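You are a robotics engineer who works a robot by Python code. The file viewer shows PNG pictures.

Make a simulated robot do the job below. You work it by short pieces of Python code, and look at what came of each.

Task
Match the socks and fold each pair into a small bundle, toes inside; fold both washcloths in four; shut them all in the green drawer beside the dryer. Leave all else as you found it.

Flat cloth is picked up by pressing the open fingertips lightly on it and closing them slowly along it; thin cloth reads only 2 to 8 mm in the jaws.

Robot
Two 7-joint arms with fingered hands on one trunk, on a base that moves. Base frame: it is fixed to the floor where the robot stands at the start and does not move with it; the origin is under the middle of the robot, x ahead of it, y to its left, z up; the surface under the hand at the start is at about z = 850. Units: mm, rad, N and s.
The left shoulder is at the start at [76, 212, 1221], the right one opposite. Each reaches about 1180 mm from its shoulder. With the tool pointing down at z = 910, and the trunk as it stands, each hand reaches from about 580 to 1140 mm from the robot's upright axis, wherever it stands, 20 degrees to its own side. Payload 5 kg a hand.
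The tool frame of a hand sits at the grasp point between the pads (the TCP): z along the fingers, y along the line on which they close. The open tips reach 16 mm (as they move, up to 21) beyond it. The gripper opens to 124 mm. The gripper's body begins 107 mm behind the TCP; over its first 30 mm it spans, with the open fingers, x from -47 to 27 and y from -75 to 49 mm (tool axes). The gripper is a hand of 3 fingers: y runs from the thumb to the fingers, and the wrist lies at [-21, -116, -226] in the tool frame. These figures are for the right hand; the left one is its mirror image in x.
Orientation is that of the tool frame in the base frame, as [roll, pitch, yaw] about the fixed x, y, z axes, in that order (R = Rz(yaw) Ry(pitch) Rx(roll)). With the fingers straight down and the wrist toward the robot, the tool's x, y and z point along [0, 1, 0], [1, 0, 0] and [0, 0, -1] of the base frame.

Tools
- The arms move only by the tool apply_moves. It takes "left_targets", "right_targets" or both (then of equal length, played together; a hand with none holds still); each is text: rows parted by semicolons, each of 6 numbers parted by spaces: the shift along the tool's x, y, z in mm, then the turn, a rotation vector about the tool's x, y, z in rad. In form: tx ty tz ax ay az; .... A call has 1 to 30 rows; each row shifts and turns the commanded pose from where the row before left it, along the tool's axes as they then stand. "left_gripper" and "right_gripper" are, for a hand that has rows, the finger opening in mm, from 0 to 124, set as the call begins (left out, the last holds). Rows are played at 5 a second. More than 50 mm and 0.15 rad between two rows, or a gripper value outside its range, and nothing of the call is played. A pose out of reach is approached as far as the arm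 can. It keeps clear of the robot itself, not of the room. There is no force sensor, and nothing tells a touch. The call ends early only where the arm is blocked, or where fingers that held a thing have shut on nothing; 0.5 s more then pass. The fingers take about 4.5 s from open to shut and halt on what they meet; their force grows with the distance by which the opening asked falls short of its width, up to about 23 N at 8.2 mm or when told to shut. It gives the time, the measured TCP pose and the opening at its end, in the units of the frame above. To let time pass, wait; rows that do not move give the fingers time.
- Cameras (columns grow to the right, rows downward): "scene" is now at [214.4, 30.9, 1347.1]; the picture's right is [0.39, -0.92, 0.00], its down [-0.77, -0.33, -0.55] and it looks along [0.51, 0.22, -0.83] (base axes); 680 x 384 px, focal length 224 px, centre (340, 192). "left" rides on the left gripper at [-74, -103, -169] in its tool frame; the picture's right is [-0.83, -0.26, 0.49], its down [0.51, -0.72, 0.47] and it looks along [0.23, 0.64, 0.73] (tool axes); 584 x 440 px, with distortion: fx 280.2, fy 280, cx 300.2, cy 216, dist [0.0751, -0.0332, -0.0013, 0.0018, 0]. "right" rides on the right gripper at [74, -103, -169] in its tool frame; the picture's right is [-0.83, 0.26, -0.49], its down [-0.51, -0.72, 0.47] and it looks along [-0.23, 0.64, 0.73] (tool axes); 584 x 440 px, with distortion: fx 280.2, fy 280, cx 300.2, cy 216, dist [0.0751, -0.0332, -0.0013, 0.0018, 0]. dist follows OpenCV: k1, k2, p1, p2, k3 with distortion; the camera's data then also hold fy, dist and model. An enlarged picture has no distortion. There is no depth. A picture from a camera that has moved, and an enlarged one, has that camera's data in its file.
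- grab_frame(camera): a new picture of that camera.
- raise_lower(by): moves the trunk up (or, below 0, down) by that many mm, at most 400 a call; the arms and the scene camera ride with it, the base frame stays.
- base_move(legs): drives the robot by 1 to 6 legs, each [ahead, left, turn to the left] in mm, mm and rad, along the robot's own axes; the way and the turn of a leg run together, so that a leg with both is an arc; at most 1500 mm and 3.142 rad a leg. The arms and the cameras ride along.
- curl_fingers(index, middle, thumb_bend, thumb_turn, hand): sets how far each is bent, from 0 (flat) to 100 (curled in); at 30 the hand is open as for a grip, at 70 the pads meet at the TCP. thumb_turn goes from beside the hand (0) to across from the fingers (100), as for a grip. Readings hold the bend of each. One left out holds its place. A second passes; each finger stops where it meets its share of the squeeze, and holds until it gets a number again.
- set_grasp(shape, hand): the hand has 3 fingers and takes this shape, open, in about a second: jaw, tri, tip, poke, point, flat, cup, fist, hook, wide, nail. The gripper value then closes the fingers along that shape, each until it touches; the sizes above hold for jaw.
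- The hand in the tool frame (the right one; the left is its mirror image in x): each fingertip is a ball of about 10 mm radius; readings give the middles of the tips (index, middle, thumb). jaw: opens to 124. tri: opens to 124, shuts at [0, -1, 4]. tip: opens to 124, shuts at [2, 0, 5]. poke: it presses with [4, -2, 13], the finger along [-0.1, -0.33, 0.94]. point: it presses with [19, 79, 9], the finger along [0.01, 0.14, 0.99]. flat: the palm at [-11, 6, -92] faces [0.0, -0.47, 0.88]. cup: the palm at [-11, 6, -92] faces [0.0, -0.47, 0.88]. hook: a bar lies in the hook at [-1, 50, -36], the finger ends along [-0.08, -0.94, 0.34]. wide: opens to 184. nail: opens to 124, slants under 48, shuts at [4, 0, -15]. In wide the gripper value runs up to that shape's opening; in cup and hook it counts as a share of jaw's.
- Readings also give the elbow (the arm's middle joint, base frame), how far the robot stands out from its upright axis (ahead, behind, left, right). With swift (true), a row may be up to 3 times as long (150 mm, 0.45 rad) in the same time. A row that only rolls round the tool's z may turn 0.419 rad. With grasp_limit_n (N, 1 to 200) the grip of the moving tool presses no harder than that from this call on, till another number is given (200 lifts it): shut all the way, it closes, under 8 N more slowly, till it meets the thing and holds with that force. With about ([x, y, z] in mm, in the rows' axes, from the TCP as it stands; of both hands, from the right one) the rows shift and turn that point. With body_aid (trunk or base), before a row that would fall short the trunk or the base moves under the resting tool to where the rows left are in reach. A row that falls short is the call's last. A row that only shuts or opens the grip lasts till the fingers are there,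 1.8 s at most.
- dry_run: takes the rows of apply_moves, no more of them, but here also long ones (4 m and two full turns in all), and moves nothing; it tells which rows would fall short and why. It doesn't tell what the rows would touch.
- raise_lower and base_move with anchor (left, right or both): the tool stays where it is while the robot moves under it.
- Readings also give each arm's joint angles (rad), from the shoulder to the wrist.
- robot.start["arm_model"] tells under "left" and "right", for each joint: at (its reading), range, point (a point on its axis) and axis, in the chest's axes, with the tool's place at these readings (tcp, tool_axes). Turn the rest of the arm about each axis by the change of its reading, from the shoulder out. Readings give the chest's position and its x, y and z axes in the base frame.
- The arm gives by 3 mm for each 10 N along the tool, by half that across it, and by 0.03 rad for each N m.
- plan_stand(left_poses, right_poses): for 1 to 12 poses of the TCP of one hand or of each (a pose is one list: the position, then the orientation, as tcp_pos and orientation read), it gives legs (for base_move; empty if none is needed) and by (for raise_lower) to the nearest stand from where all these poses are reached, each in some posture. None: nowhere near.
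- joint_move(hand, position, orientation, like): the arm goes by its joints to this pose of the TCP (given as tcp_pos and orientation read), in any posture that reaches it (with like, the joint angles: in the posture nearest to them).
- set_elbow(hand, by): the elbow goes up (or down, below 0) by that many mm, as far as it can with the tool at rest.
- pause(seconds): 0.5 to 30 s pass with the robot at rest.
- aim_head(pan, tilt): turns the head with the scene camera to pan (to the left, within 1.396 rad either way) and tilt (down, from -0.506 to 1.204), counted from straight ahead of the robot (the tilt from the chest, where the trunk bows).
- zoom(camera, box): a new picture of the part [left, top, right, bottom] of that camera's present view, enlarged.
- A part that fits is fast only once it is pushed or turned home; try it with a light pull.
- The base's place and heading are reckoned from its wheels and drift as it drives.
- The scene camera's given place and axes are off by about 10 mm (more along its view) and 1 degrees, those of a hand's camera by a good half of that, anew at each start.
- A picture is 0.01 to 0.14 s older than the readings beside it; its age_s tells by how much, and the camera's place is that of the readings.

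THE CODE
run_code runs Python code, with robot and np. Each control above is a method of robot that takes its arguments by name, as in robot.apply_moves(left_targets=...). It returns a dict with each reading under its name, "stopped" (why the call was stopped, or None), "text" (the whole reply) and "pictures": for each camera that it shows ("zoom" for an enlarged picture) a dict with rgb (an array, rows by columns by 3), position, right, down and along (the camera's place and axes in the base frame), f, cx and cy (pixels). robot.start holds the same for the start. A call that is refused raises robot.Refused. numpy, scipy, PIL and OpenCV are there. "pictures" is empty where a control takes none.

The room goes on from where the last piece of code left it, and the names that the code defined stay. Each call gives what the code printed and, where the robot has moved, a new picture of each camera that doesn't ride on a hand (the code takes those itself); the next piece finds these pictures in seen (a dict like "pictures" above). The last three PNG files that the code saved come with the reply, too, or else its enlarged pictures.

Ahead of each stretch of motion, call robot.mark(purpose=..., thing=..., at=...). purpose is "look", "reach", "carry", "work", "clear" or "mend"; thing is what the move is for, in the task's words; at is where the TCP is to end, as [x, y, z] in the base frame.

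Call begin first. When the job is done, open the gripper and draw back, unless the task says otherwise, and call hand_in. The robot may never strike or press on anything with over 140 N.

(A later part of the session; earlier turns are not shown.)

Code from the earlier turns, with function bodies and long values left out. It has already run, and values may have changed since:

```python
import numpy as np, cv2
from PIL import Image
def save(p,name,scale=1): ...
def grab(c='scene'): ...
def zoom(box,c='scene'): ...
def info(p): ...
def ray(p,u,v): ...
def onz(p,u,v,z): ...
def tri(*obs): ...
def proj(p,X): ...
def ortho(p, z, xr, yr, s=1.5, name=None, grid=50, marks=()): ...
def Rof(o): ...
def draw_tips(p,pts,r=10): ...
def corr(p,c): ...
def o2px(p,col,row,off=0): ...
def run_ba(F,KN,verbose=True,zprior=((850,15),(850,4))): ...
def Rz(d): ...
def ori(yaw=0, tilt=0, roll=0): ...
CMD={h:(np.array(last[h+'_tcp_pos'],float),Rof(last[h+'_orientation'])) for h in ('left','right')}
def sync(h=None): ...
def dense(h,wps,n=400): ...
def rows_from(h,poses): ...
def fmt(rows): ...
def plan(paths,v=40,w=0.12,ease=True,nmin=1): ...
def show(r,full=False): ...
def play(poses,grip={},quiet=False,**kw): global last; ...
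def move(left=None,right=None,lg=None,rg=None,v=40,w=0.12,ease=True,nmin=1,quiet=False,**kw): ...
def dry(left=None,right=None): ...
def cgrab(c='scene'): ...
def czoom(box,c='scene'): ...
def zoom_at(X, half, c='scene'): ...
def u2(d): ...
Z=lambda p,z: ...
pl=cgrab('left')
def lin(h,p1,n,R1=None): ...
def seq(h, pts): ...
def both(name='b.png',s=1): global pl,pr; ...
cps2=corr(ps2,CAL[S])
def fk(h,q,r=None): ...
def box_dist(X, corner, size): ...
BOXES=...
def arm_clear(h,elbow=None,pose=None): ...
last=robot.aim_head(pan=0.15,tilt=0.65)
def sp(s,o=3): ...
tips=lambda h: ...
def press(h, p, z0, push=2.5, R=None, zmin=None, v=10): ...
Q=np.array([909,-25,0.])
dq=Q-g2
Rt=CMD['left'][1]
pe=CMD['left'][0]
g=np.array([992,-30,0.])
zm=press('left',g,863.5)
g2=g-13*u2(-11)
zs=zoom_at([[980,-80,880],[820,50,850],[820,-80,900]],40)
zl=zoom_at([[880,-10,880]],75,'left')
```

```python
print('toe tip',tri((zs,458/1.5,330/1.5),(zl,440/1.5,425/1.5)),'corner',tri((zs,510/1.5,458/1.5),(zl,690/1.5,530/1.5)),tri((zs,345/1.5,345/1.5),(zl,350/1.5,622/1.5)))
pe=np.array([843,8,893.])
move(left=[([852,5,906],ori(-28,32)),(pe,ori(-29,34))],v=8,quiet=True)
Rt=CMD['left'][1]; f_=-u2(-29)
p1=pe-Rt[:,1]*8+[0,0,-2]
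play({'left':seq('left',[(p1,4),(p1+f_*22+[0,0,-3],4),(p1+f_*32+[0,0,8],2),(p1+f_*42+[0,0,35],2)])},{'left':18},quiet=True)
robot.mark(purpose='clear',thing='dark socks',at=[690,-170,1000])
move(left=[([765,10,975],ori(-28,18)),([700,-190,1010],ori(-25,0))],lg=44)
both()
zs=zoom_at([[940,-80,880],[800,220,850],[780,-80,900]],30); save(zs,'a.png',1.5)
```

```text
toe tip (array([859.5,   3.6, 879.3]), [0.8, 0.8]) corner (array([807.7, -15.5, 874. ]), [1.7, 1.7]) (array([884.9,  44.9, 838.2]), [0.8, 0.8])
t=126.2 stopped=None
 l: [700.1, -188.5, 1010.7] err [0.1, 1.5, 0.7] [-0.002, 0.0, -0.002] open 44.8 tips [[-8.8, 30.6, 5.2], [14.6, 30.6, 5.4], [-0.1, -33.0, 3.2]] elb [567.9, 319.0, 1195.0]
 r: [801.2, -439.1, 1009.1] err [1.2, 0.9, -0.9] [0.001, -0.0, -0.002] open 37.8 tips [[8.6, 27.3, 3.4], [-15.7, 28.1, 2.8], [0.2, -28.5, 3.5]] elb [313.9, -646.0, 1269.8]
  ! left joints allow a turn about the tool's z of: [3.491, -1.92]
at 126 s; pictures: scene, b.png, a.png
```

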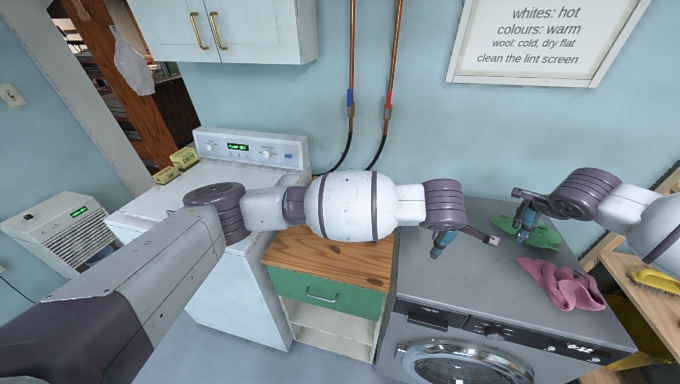

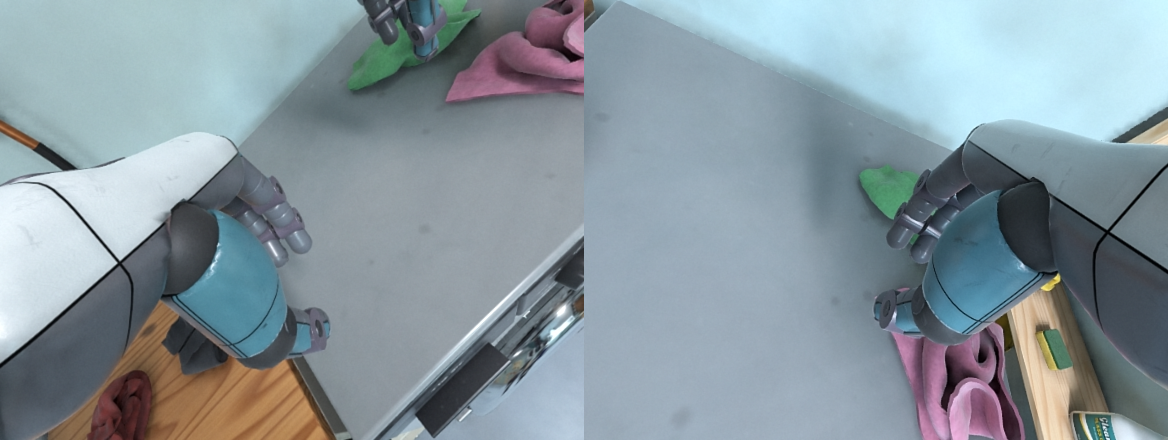

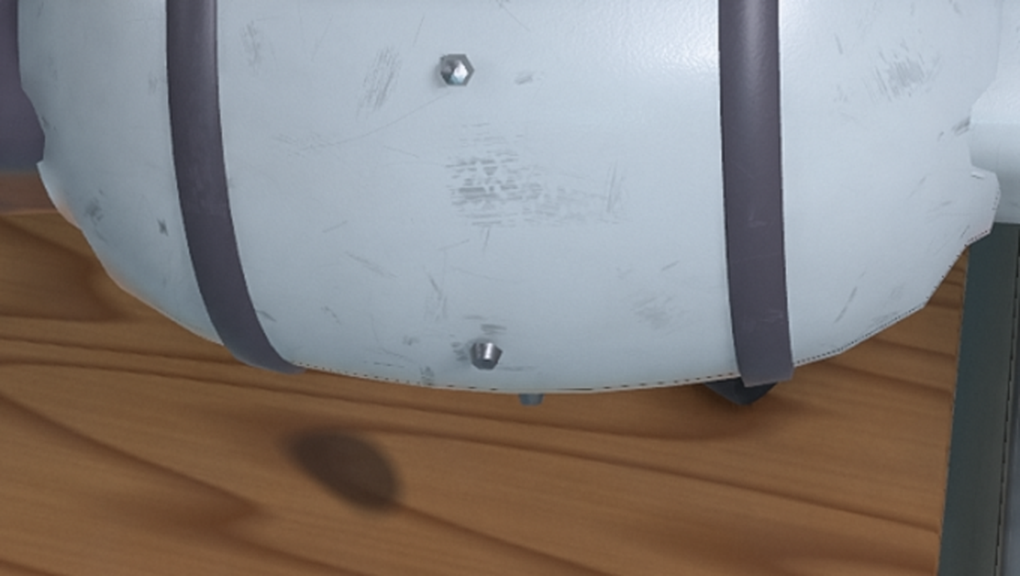

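```python
zl=czoom([70,300,260,440],'left'); save(zl,'a.png',1.6)
zw=zoom_at([[1060,-480,850],[1060,-740,880],[650,-480,850],[650,-740,850]],20); save(zw,'b.png',2)
```

```text
at 126 s; pictures: a.png, b.png
```

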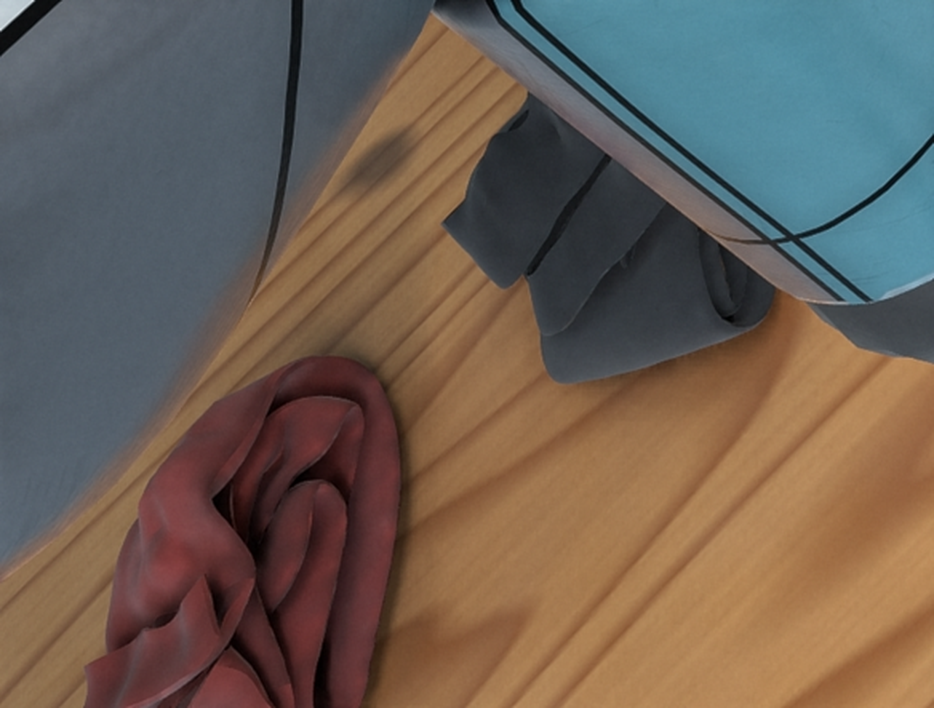

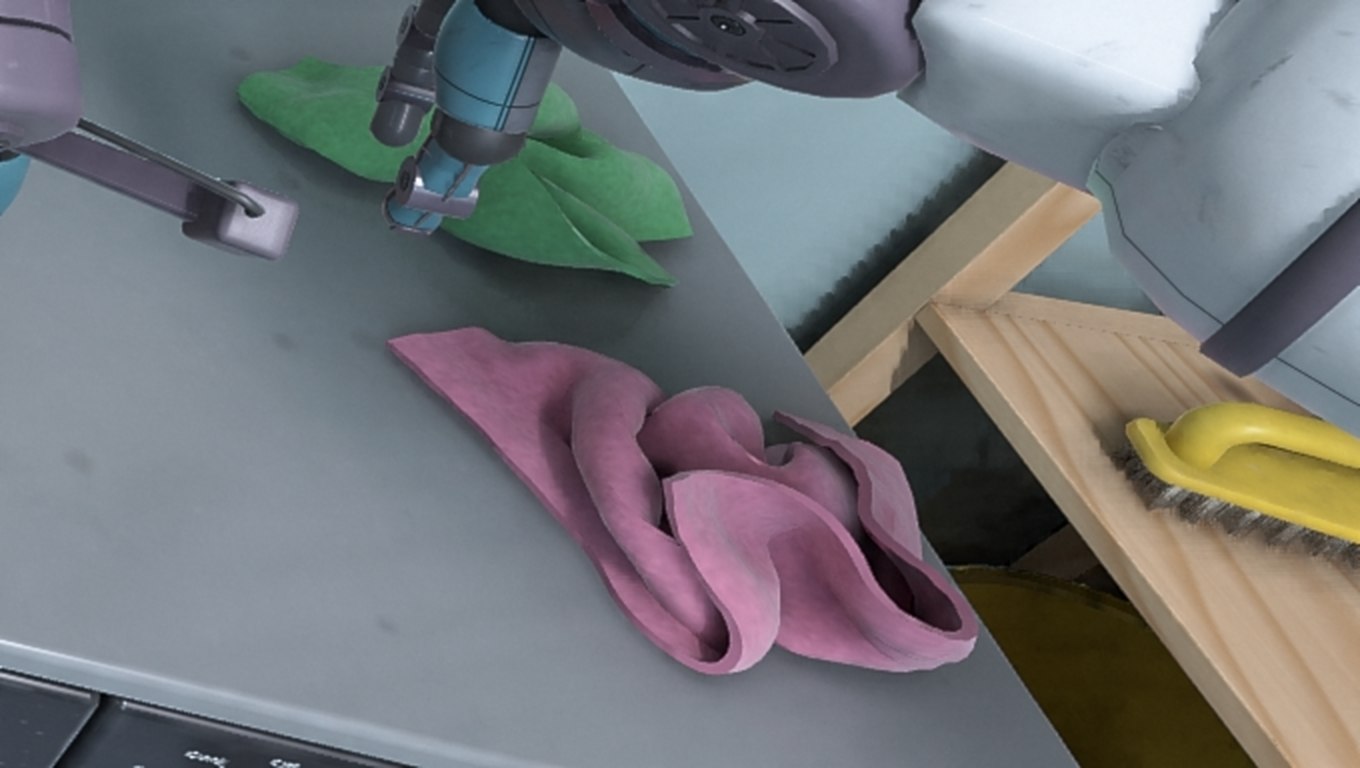

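```python
robot.mark(purpose='look',thing='room to the right of the dryer',at=last['right_tcp_pos'])
last=robot.aim_head(pan=-0.6,tilt=0.75)
p3=cgrab(); save(p3,'a.png',2)
print('post foot',onz(cps2,988/2,615/2,0).round(), 'sink corner z850/900',onz(cps2,1135/2,488/2,850).round(),onz(cps2,1135/2,488/2,900).round())
info(p3)
```

```text
post foot [  286. -1026.    -0.] sink corner z850/900 [ 269. -734.  850.] [ 265. -668.  900.]
{'position': [239.9515, -53.3616, 1505.8989], 'right': [-0.5694, -0.8219, -0.0183], 'down': [-0.5521, 0.3988, -0.7322], 'along': [0.6091, -0.4068, -0.6809], 'f': 223.9, 'cx': 340.0, 'cy': 192.0, 'age_s': 0.037}
at 128 s; pictures: scene, a.png
```

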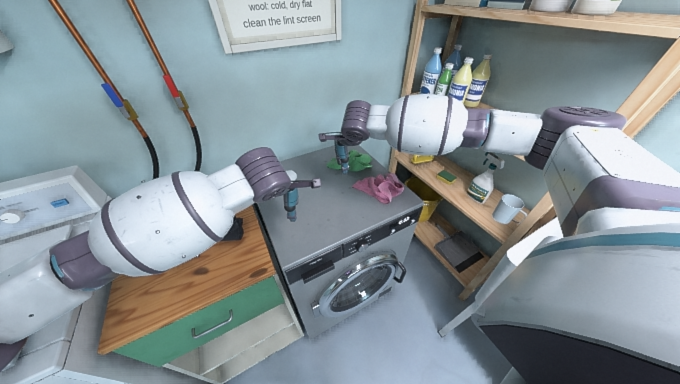

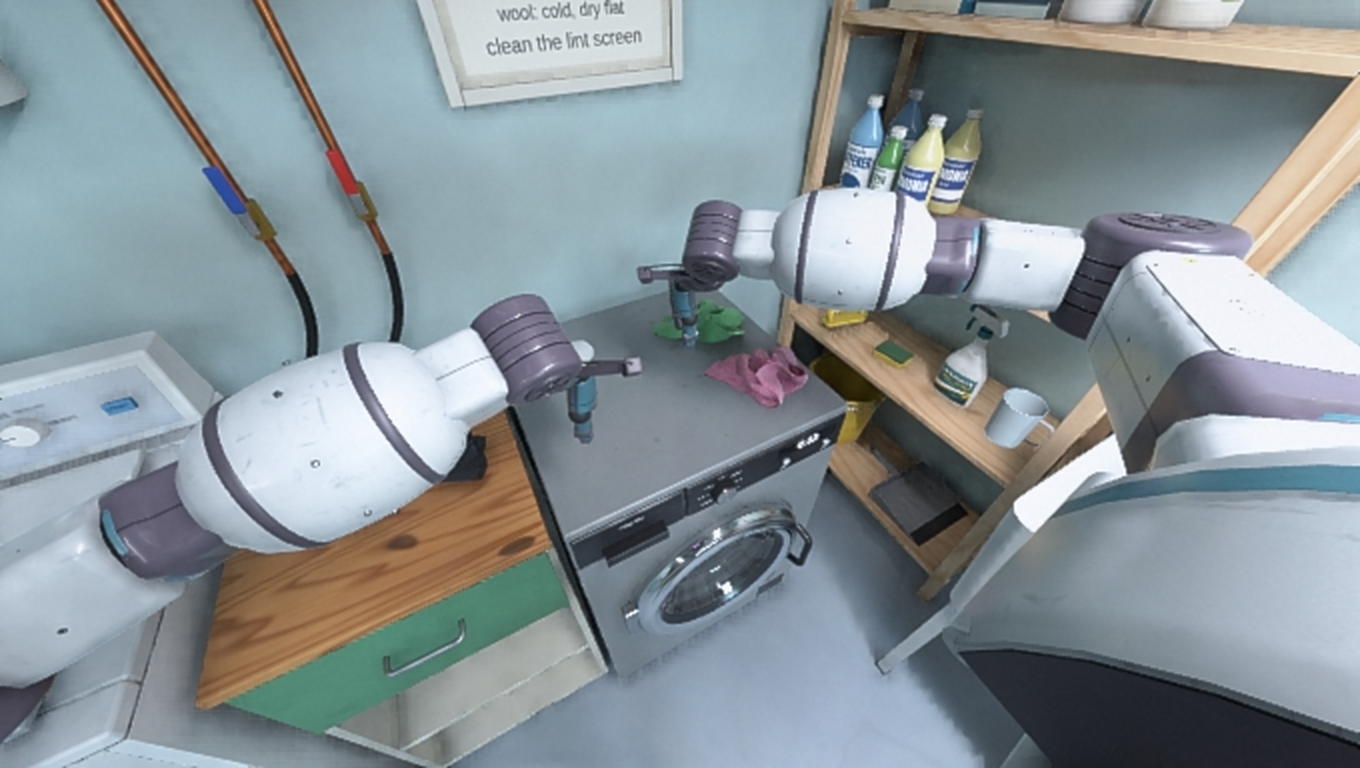

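```python
print('sink corner',tri((cps2,1135/2,488/2),(p3,1014/2,505/2)))
print('sink leg foot',onz(p3,882/2,670/2,0).round())
print('post foot',onz(p3,925/2,596/2,0).round())
print('shelf far corner',tri((cps2,860/2,288/2),(p3,790/2,310/2)))
print('upper shelf far corner',tri((cps2,900/2,152/2),(p3,803/2,192/2)))
print('dryer fr',onz(p3,846/2,403/2,850).round(),'fl',onz(p3,567/2,537/2,850).round(),'br',onz(p3,700/2,283/2,850).round())
print('door handle',tri((cps2,860/2,520/2),(p3,808/2,540/2)))
print(last['stands out'],last['trunk travel left (down, up)'])
ortho(p3,850,(500,1250),(-800,-50),s=1.2,name='c.png');
```

```text
sink corner (array([ 265.3, -687.8,  884.9]), [0.9, 0.9])
sink leg foot [ 239. -734.    0.]
post foot [  293. -1022.     0.]
shelf far corner (array([ 1235.8, -1253.8,   502.2]), [1.3, 1.3])
upper shelf far corner (array([ 1183.8, -1174.3,   988.6]), [13.8, 13.8])
dryer fr [ 582. -687.  850.] fl [639. -98. 850.] br [1139. -731.  850.]
door handle (array([ 498.9, -566.2,  546.1]), [0.2, 0.2])
[780.0, 260.0, 390.0, 730.0] [-525.0, 38.0]
at 128 s; pictures: c.png
```

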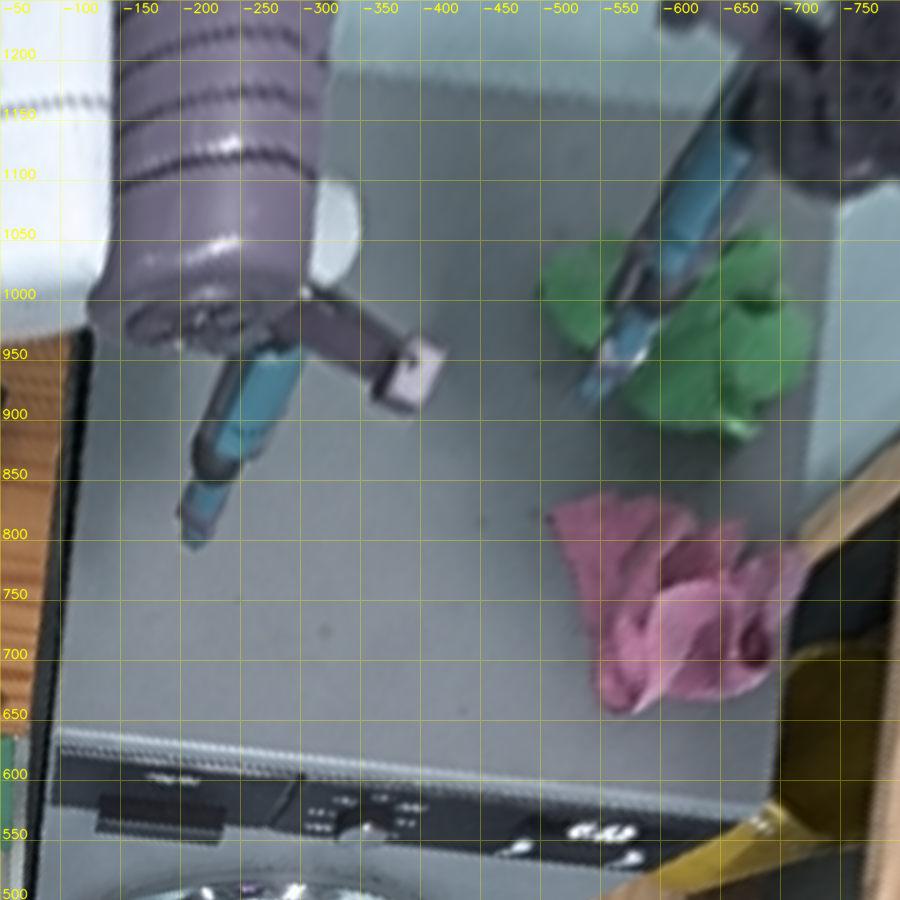

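```python
robot.mark(purpose='reach',thing='pink washcloth',at=[800,-520,870])
last=robot.base_move(legs=[[-15,-250,-0.119]],anchor='both'); sync(); show(last,True)
last=robot.aim_head(pan=0.0,tilt=0.7)
p4=cgrab(); save(p4,'a.png',2)
print(last['stands out'])
```

```text
t=133.1 stopped=None
 l: [700.7, -188.0, 1010.1] err [0.0, 0.0, 0.0] [0.0, 0.0, 0.0] open 44.8 tips [[-8.8, 30.6, 5.2], [14.6, 30.6, 5.4], [-0.1, -33.0, 3.2]] elb [444.9, 294.1, 1235.0] q [1.45, 0.96, -1.367, 2.149, 0.813, -1.178, 0.942]
 r: [802.0, -439.0, 1008.0] err [0.0, 0.0, 0.0] [0.0, 0.0, 0.0] open 37.8 tips [[8.6, 27.3, 3.4], [-15.7, 28.1, 2.8], [0.2, -28.5, 3.5]] elb [420.1, -762.0, 1214.0] q [1.496, 0.637, -1.354, 1.794, 0.668, -1.545, 1.424]
 base [59.5, -245.5, -0.118] chest [75.1, -249.7, 1347.2] [0.9582, -0.1142, -0.2624] head [-0.6, 0.75]
[830.0, 260.0, 670.0, 550.0]
at 135 s; pictures: scene, a.png
```

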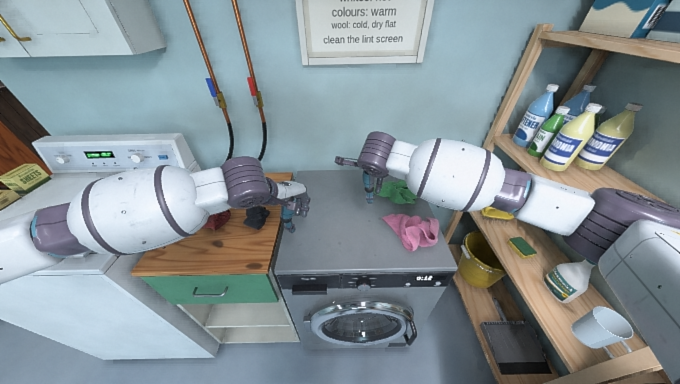

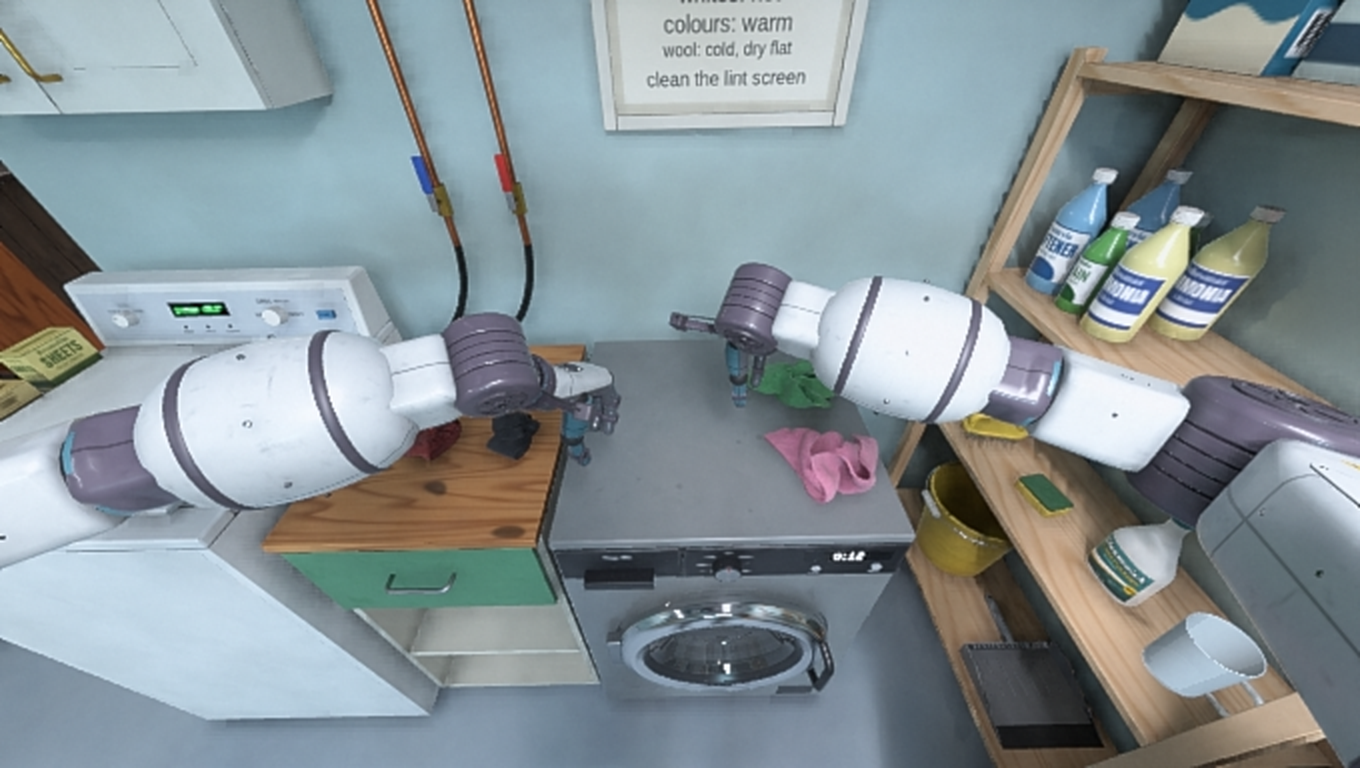

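```python
zd=zoom_at([[860,0,870]],75); save(zd,'a.png',1.5)
zp2=zoom_at([[830,-500,850],[640,-560,850],[780,-710,890]],25); save(zp2,'b.png',2)
Image.fromarray(np.hstack([ortho(zd,872,(770,950),(-90,90),s=3,grid=20),ortho(zp2,855,(630,900),(-750,-480),s=2,grid=50)])).save('c.png')
```

```text
at 135 s; pictures: a.png, b.png, c.png
```

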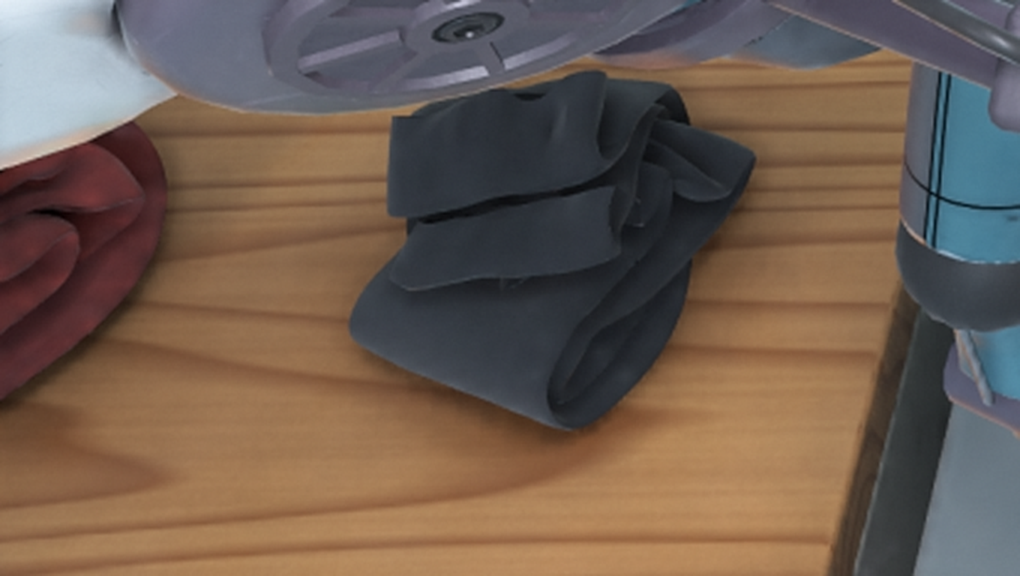

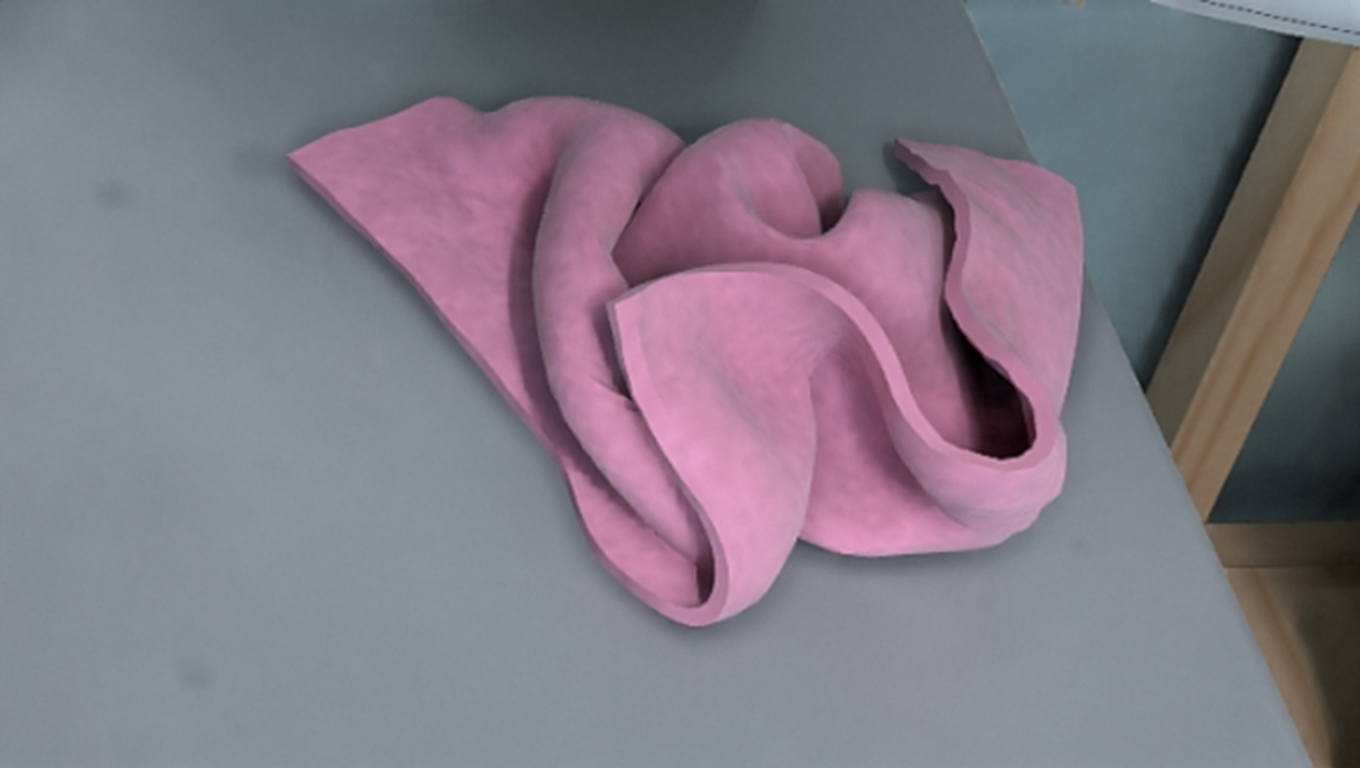

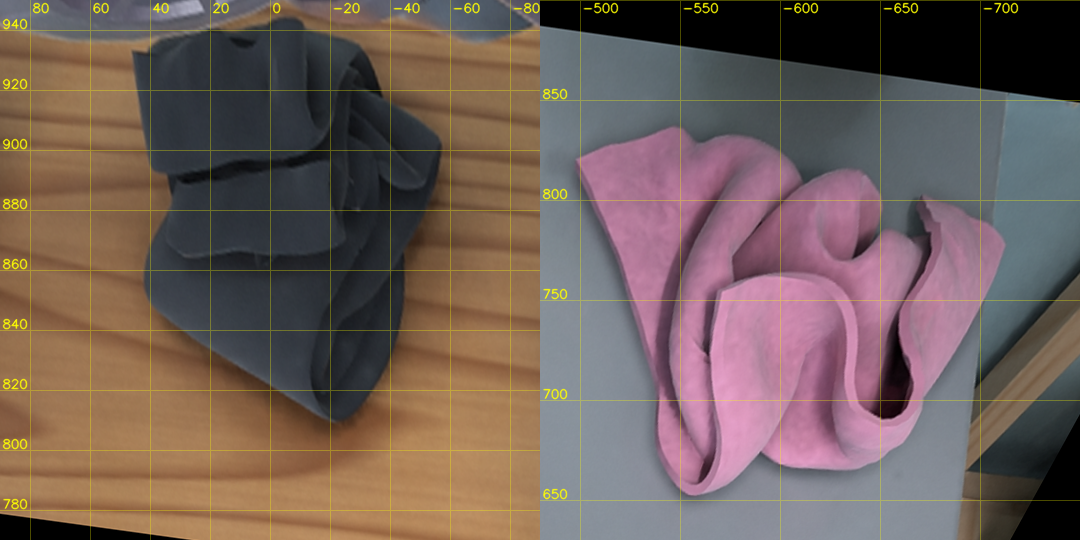

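```python
zl2=czoom([70,300,260,440],'left'); save(zl2,'a.png',1.6)
for n,(a,b) in {'stub L':((392,118),(443,222)),'stub base L':((392,213),(505,288)),'band L':((398,283),(545,335)),'front L':((352,325),(555,378)),'front R':((570,428),(752,328)),'toe':((505,285),(625,262))}.items():
    print(n,tri((zd,a[0]/1.5,a[1]/1.5),(zl2,b[0]/1.6,b[1]/1.6)))
```

```text
stub L (array([908.5,  35.6, 892.6]), [0.9, 0.9])
stub base L (array([883.4,  33.9, 880.7]), [1.4, 1.4])
band L (array([861.2,  29. , 877.7]), [0.6, 0.6])
front L (array([866.2,  47.2, 857.7]), [1.3, 1.3])
front R (array([818.3, -17.9, 862.6]), [0.4, 0.4])
toe (array([864.1,   4.1, 869.2]), [1.2, 1.2])
at 135 s; pictures: a.png
```

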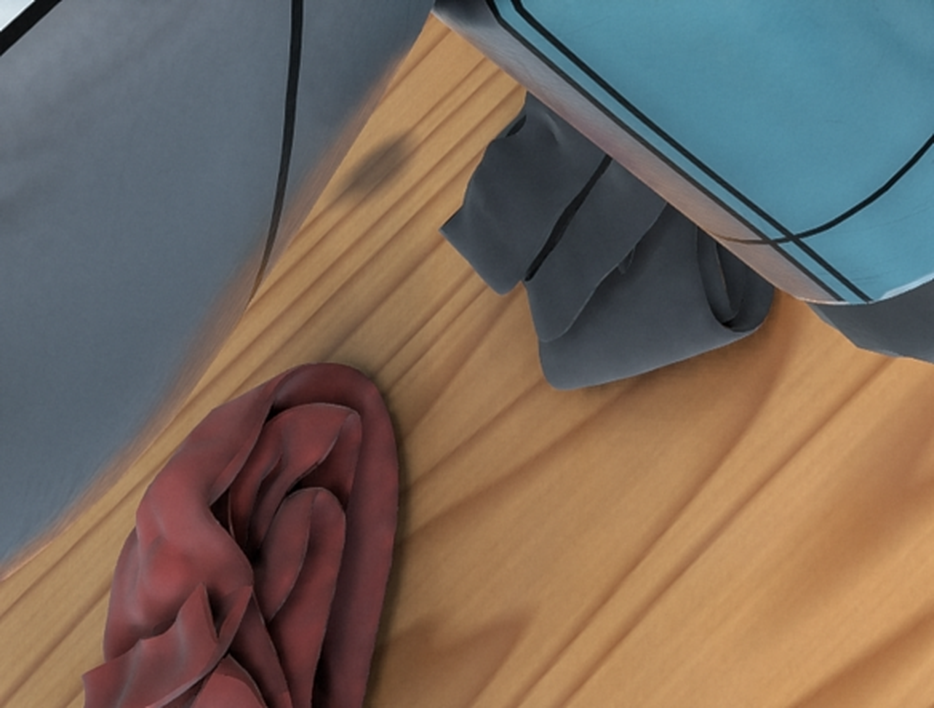

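```python
zr=czoom([280,300,470,440],'right'); save(zr,'a.png',2)
zl=czoom([420,0,584,124],'left'); save(zl,'b.png',1.5)
```

```text
at 135 s; pictures: a.png, b.png
```

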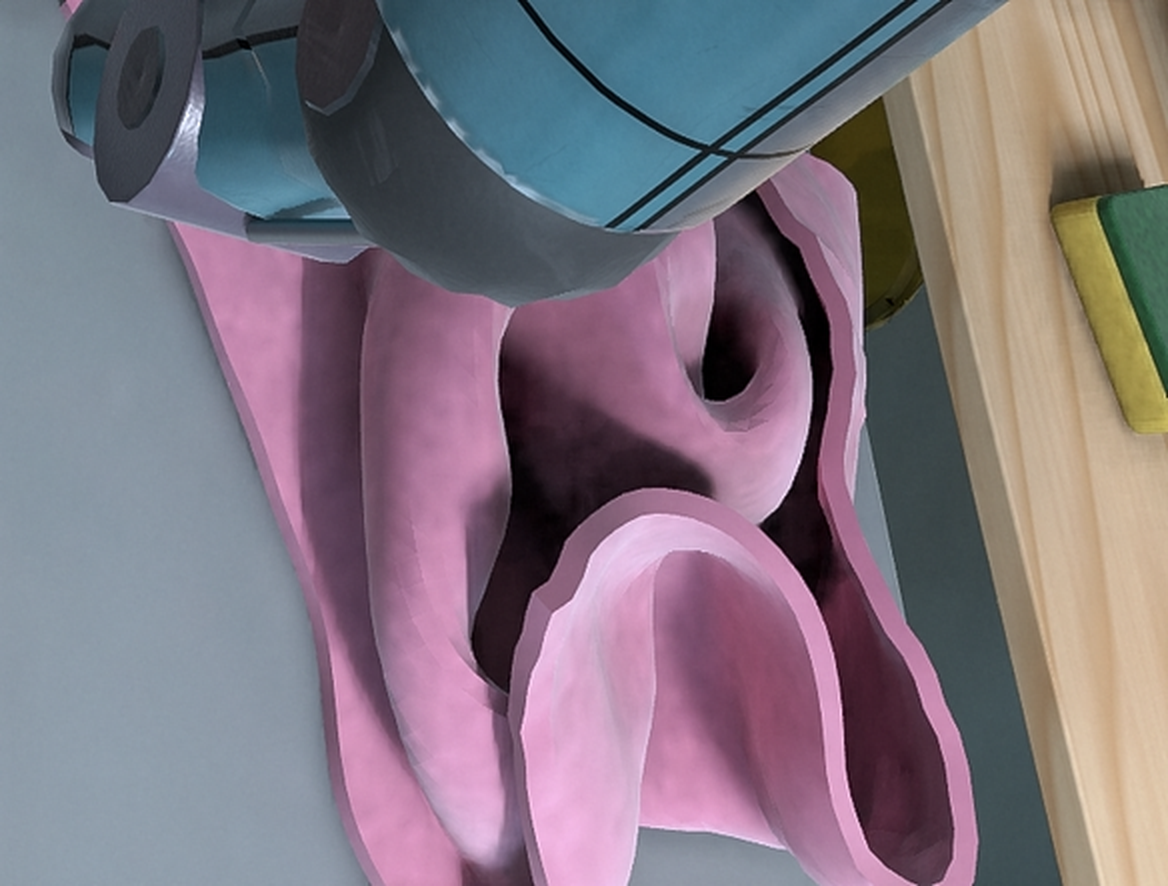

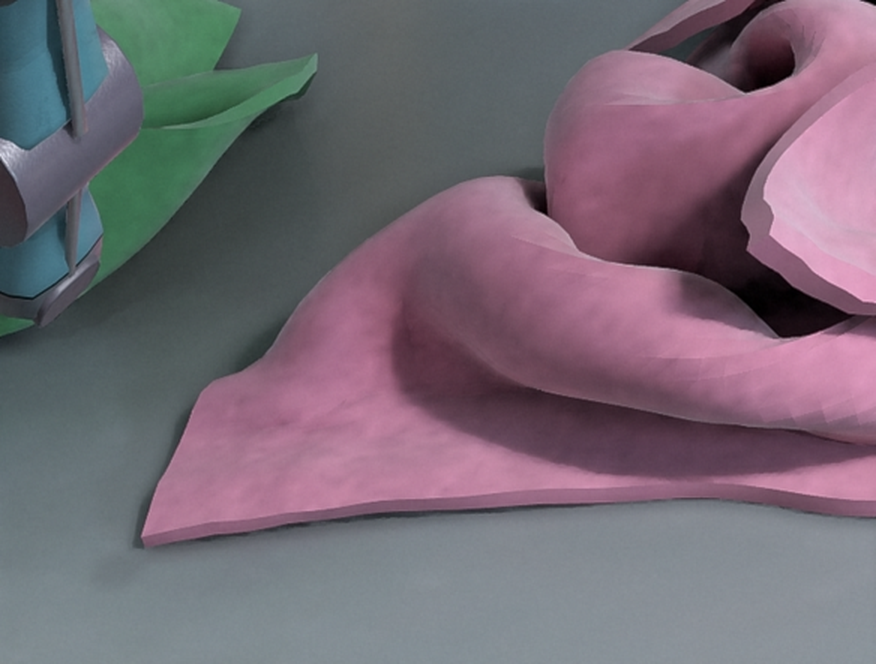

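```python
def curve(p1,pts1,s1,p2,pts2,s2,win=1.5):
    pts2=np.array(pts2,float); t=np.linspace(0,len(pts2)-1,30*len(pts2)); d2=np.stack([np.interp(t,range(len(pts2)),pts2[:,k]) for k in (0,1)],1)
    out=[]
    for i,a in enumerate(pts1):
        best=None
        for tt,b in zip(t,d2):
            c=abs(tt-i*(len(pts2)-1)/(len(pts1)-1))
            if c>win: continue
            X,e=tri((p1,a[0]/s1,a[1]/s1),(p2,b[0]/s2,b[1]/s2))
            if best is None or e[0]+0.8*c<best[0]: best=(e[0]+0.8*c,X,e[0])
        out.append(best[1]); print(a,best[1],best[2])
    return np.array(out)
print('B',tri((zp2,612/2,303/2),(zr,545/2,600/2),(zl,757/1.5,240/1.5)))
print('C',tri((zp2,897/2,143/2),(zl,628/1.5,50/1.5)))
print('A',tri((zp2,289/2,157/2),(zl,143/1.5,541/1.5)))
print('B->C'); curve(zp2,[(612,303),(680,272),(770,268),(850,300),(900,400),(950,455),(1010,465),(1045,420),(1000,365),(955,305),(962,225),(940,178)],2,
      zr,[(545,600),(600,528),(680,503),(770,555),(825,670),(845,830),(925,895),(962,800),(915,660),(832,490),(842,345),(805,250)],2,0.8)
print('B->A'); curve(zp2,[(612,303),(625,370),(660,440),(700,500)],2,zr,[(545,600),(520,680),(520,790),(535,880)],2,0.8)
print('C side',tri((zp2,1075/2,188/2),(zr,855/2,190/2)), 'lump',tri((zp2,815/2,237/2),(zr,722/2,400/2),(zl,755/1.5,90/1.5)))
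```

```text
B (array([ 713. , -547.5,  908.1]), [1.5, 1.7, 2.3])
C (array([ 790.2, -662.8,  867.7]), [0.3, 0.3])
A (array([ 817.7, -497.3,  856.6]), [0.4, 0.4])
B->C
(612, 303) [ 714.3 -547.5  906.4] 0.9
(680, 272) [ 723.3 -568.3  903.6] 0.1
(770, 268) [ 722.5 -591.9  902.3] 0.1
(850, 300) [ 715.  -611.4  895.7] 0.1
(900, 400) [ 678.4 -607.9  902.4] 0.9
(950, 455) [ 670.5 -620.5  889.1] 1.1
(1010, 465) [ 662.1 -630.3  893. ] 0.0
(1045, 420) [ 670.5 -641.8  897.8] 0.1
(1000, 365) [ 681.5 -633.   906.6] 0.0
(955, 305) [ 704.  -632.5  903. ] 0.0
(962, 225) [ 742.4 -655.5  886.8] 0.0
(940, 178) [ 760.7 -658.   885.2] 0.0
B->A
(612, 303) [ 712.7 -546.   907.6] 0.0
(625, 370) [ 699.4 -546.4  897.7] 0.0
(660, 440) [ 685.8 -552.5  886.3] 0.0
(700, 500) [ 673.4 -559.8  877.1] 0.0
C side (array([ 781.6, -715.9,  852.5]), [1.9, 1.9]) lump (array([ 740.5, -613.3,  892.4]), [1.1, 0.6, 1.1])
at 135 s; pictures: none, as the robot has not moved
```

```python
BOXES['sink']=([265,-688,890],[-560,-600,-890]); BOXES['shelf']=([293,-1022,2000],[1000,-400,-2000])
PB=np.array([707,-570,894.]); RB=ori(12,-25)
pre=PB-55*RB[:,2]
L_=[([715,-380,1000],ori(-6,-12)),(pre,RB)]; R1=[([860,-640,1020],ori(5)),([880,-770,1000],ori(35))]
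dry(left=L_+[(PB,None)],right=R1+[([880,-770,1000],None)])
```

```text
every row is in reach
left fingertips at the last pose, as now bent (base frame): [[734.0, -573.0, 877.0], [729.0, -550.0, 877.0], [677.0, -576.0, 906.0]]
right fingertips at the last pose, as now bent (base frame): [[897.0, -747.0, 997.0], [912.0, -766.0, 997.0], [856.0, -786.0, 998.0]]
at 135 s; pictures: scene
```

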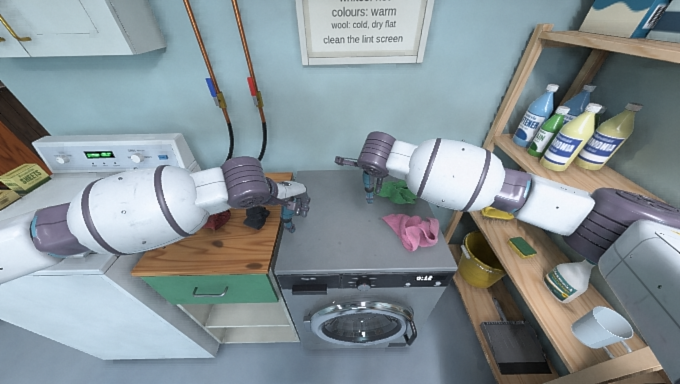

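```python
robot.mark(purpose='reach',thing='corner of the pink washcloth',at=PB.tolist())
move(left=L_,right=R1,lg=38,rg=40)
print(arm_clear('left'),arm_clear('right'))
def tipdraw(p,h,pose=None):
    P_,R=pose or (np.array(last[h+'_tcp_pos']),Rof(last[h+'_orientation']))
    return draw_tips(p,[P_+R@np.array(t) for t in last[h+'_fingertips']])
zl=zoom_at([PB],80,'left'); zs=zoom_at([PB],110)
Image.fromarray(tipdraw(zl,'left',(PB,RB))).resize((876,660)).save('a.png'); Image.fromarray(tipdraw(zs,'left',(PB,RB))).resize((1020,576)).save('b.png')
both('c.png')
```

```text
t=137.4 stopped=None
 l: [729.3, -565.0, 944.3] err [-0.4, 0.2, 0.5] [0.003, 0.003, 0.001] open 36.0 tips [[-9.6, 27.1, 5.1], [15.0, 28.6, 5.5], [0.3, -29.7, 4.1]] elb [561.8, -131.0, 1180.0]
 r: [879.1, -769.1, 1000.8] err [-0.9, 0.9, 0.8] [-0.004, 0.002, 0.002] open 40.8 tips [[9.1, 28.5, 4.1], [-15.6, 29.1, 5.2], [-0.5, -31.3, 3.6]] elb [353.0, -834.1, 1238.9]
  ! left joints allow a turn about the tool's z of: [2.443, -1.047]
  ! right joints allow a turn about the tool's z of: [1.92, -0.698]
{'washer': 514, 'cab': 275, 'dryer': 262, 'sink': 502, 'shelf': 462} {'washer': 1193, 'cab': 787, 'dryer': 333, 'sink': 294, 'shelf': 124}
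at 137 s; pictures: scene, a.png, b.png, c.png
```

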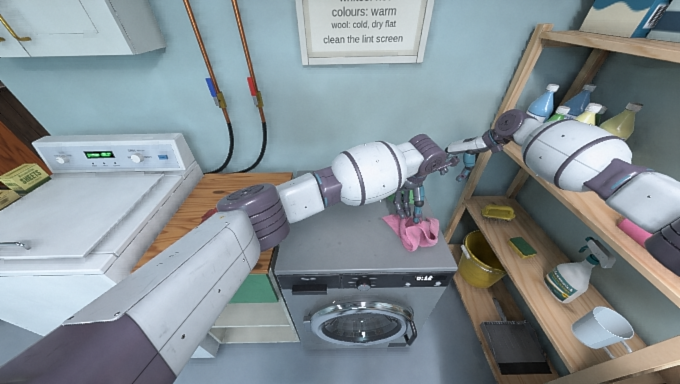

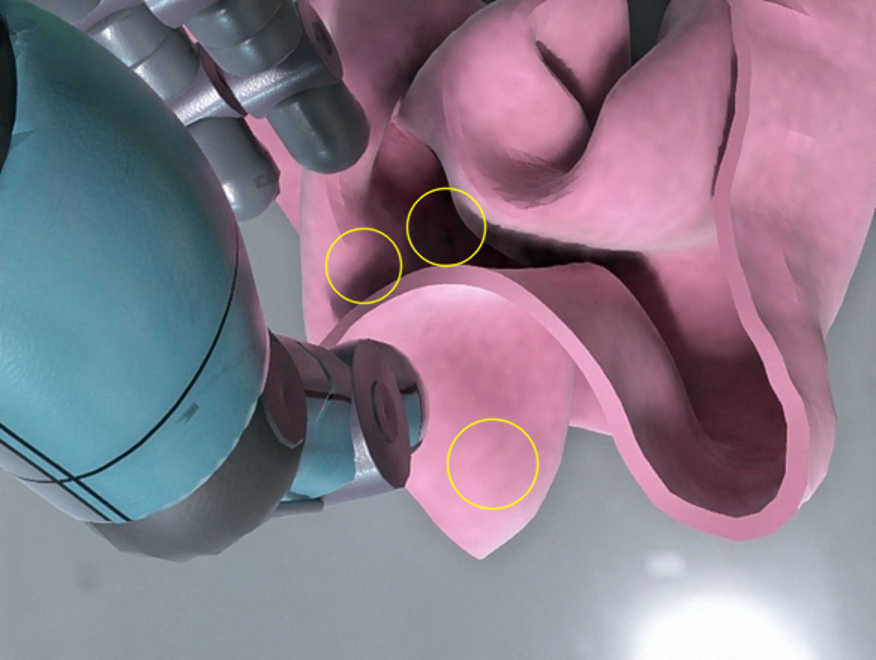

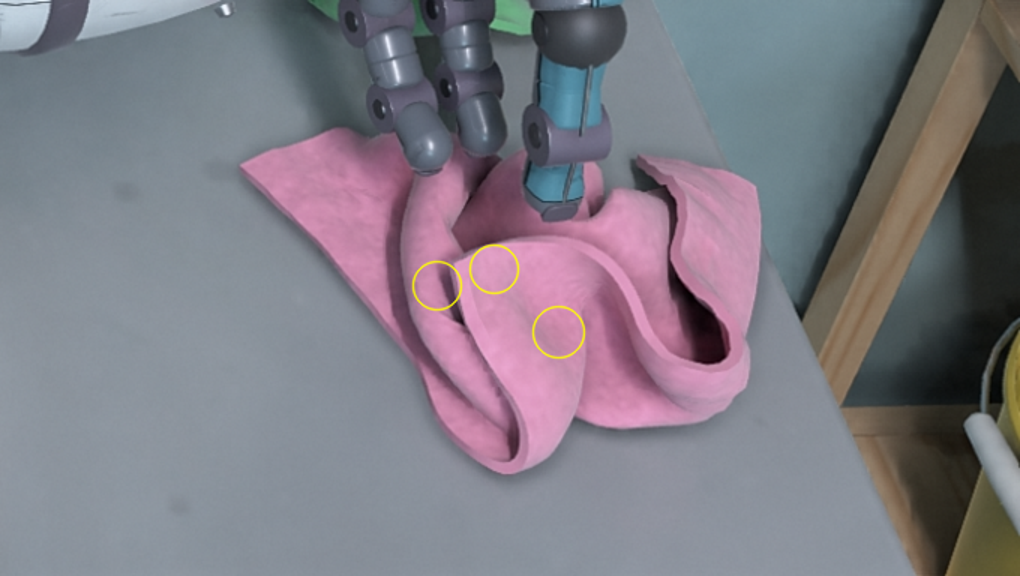

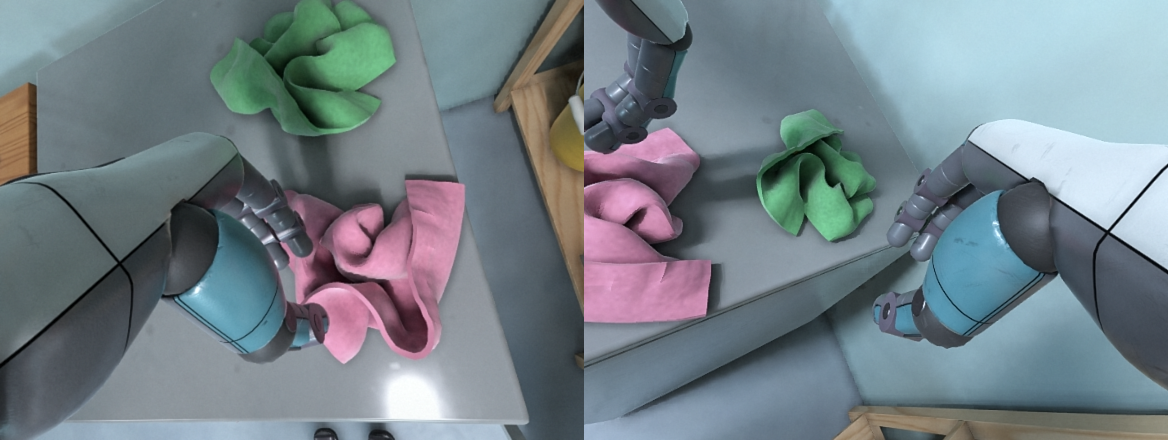

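```python
gzl=czoom([195,0,410,150],'left'); gzr=czoom([150,95,320,255],'right')
PB2=PB+[-2,-3,1]
move(left=[(PB2,None)],v=16,quiet=True)
play({'left':seq('left',[(PB2,7)])},{'left':0})
robot.mark(purpose='work',thing='spread the pink washcloth',at=[730,-450,960])
move(left=[(PB2+[0,15,30],ori(8,-18)),([735,-445,965],ori(-5,0))],v=22)
both('c.png'); zs=zoom_at([[830,-400,950],[640,-560,850],[780,-710,890]],50); save(zs,'a.png',2)
```

```text
t=142.0 stopped=None
 l: [704.6, -572.2, 895.4] err [-0.4, 0.8, 0.4] [0.002, 0.001, 0.003] open 0.0 tips [[-8.9, 2.6, 4.9], [14.5, 2.8, 4.1], [-0.3, -15.2, 5.0]] elb [551.0, -132.9, 1155.2]
 r: [878.8, -769.4, 1000.5] err [-1.2, 0.6, 0.5] [-0.002, 0.002, 0.004] open 40.8 tips [[9.1, 28.5, 4.1], [-15.6, 29.1, 5.2], [-0.5, -31.3, 3.6]] elb [353.0, -834.1, 1238.9]
  ! left joints allow a turn about the tool's z of: [2.443, -1.047]
t=144.1 stopped=None
 l: [734.1, -444.4, 965.5] err [-0.9, 0.6, 0.5] [-0.001, 0.0, -0.005] open 0.0 tips [[-8.9, 1.2, 5.1], [14.5, 2.8, 4.1], [-0.3, -15.2, 5.0]] elb [572.1, 27.1, 1199.1]
 r: [879.0, -769.7, 1000.8] err [-1.0, 0.3, 0.8] [-0.004, 0.002, 0.004] open 40.8 tips [[9.1, 28.5, 4.1], [-15.6, 29.1, 5.2], [-0.5, -31.3, 3.6]] elb [353.0, -835.1, 1239.2]
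  ! left joints allow a turn about the tool's z of: [4.014, -1.745]
at 144 s; pictures: scene, c.png, a.png
```

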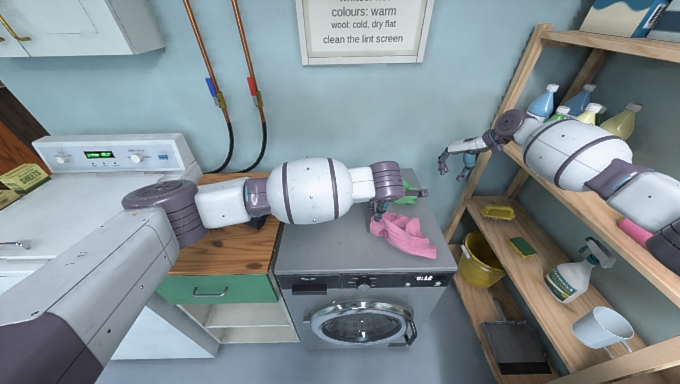

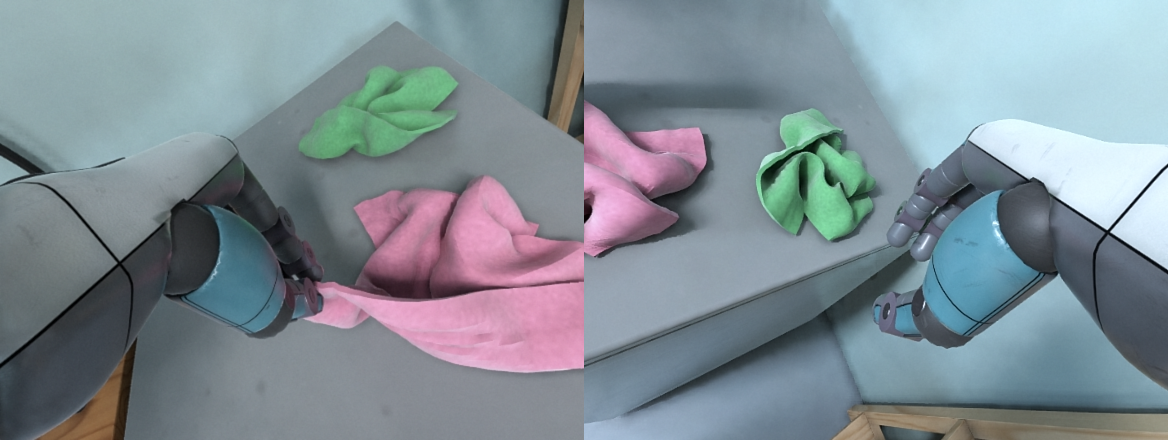

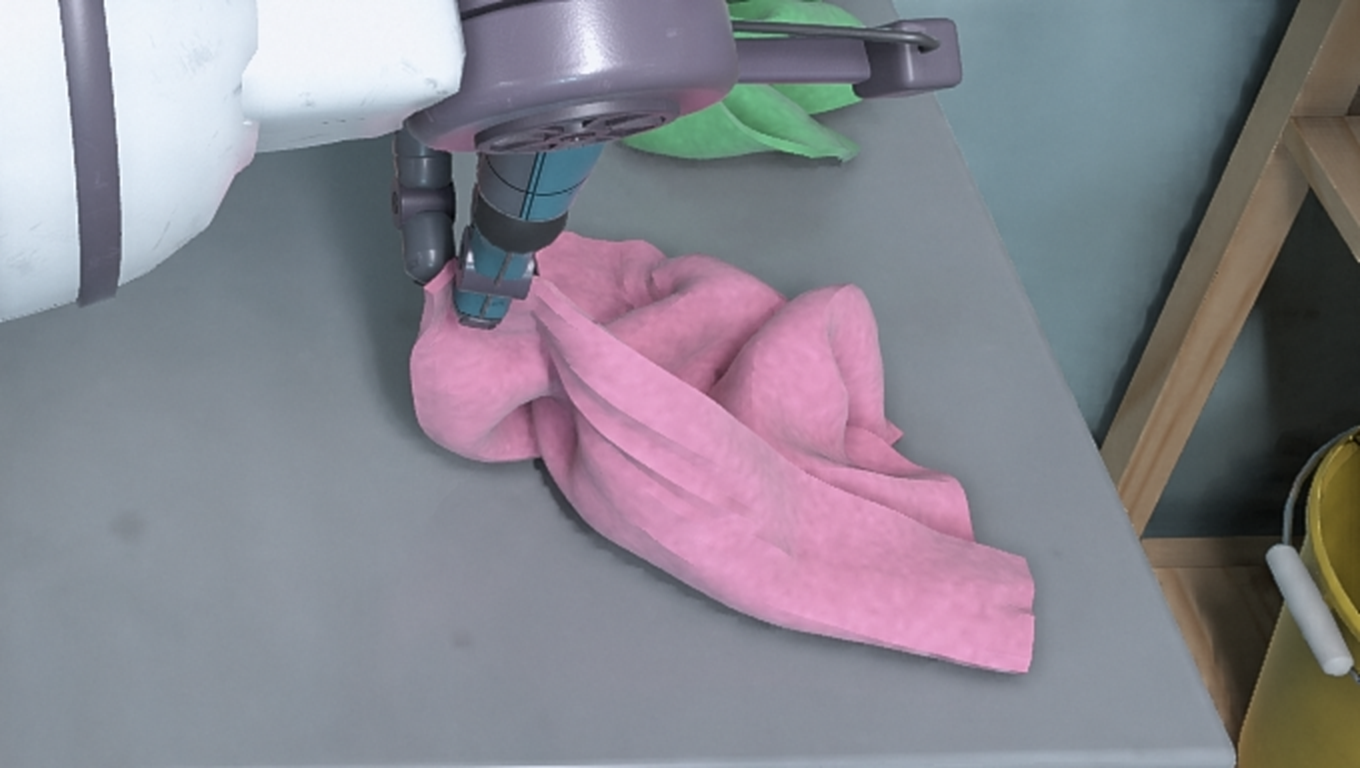

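```python
zc_=zoom_at([[680,-650,860]],70); save(zc_,'a.png',1.6)
zl=czoom([440,170,584,400],'left'); save(zl,'b.png',1.3)
Image.fromarray(np.hstack([ortho(zs,860,(590,880),(-720,-420),s=2.2,grid=20),ortho(pl,860,(590,880),(-720,-420),s=2.2,grid=20)])).save('c.png')
```

```text
at 144 s; pictures: a.png, b.png, c.png
```

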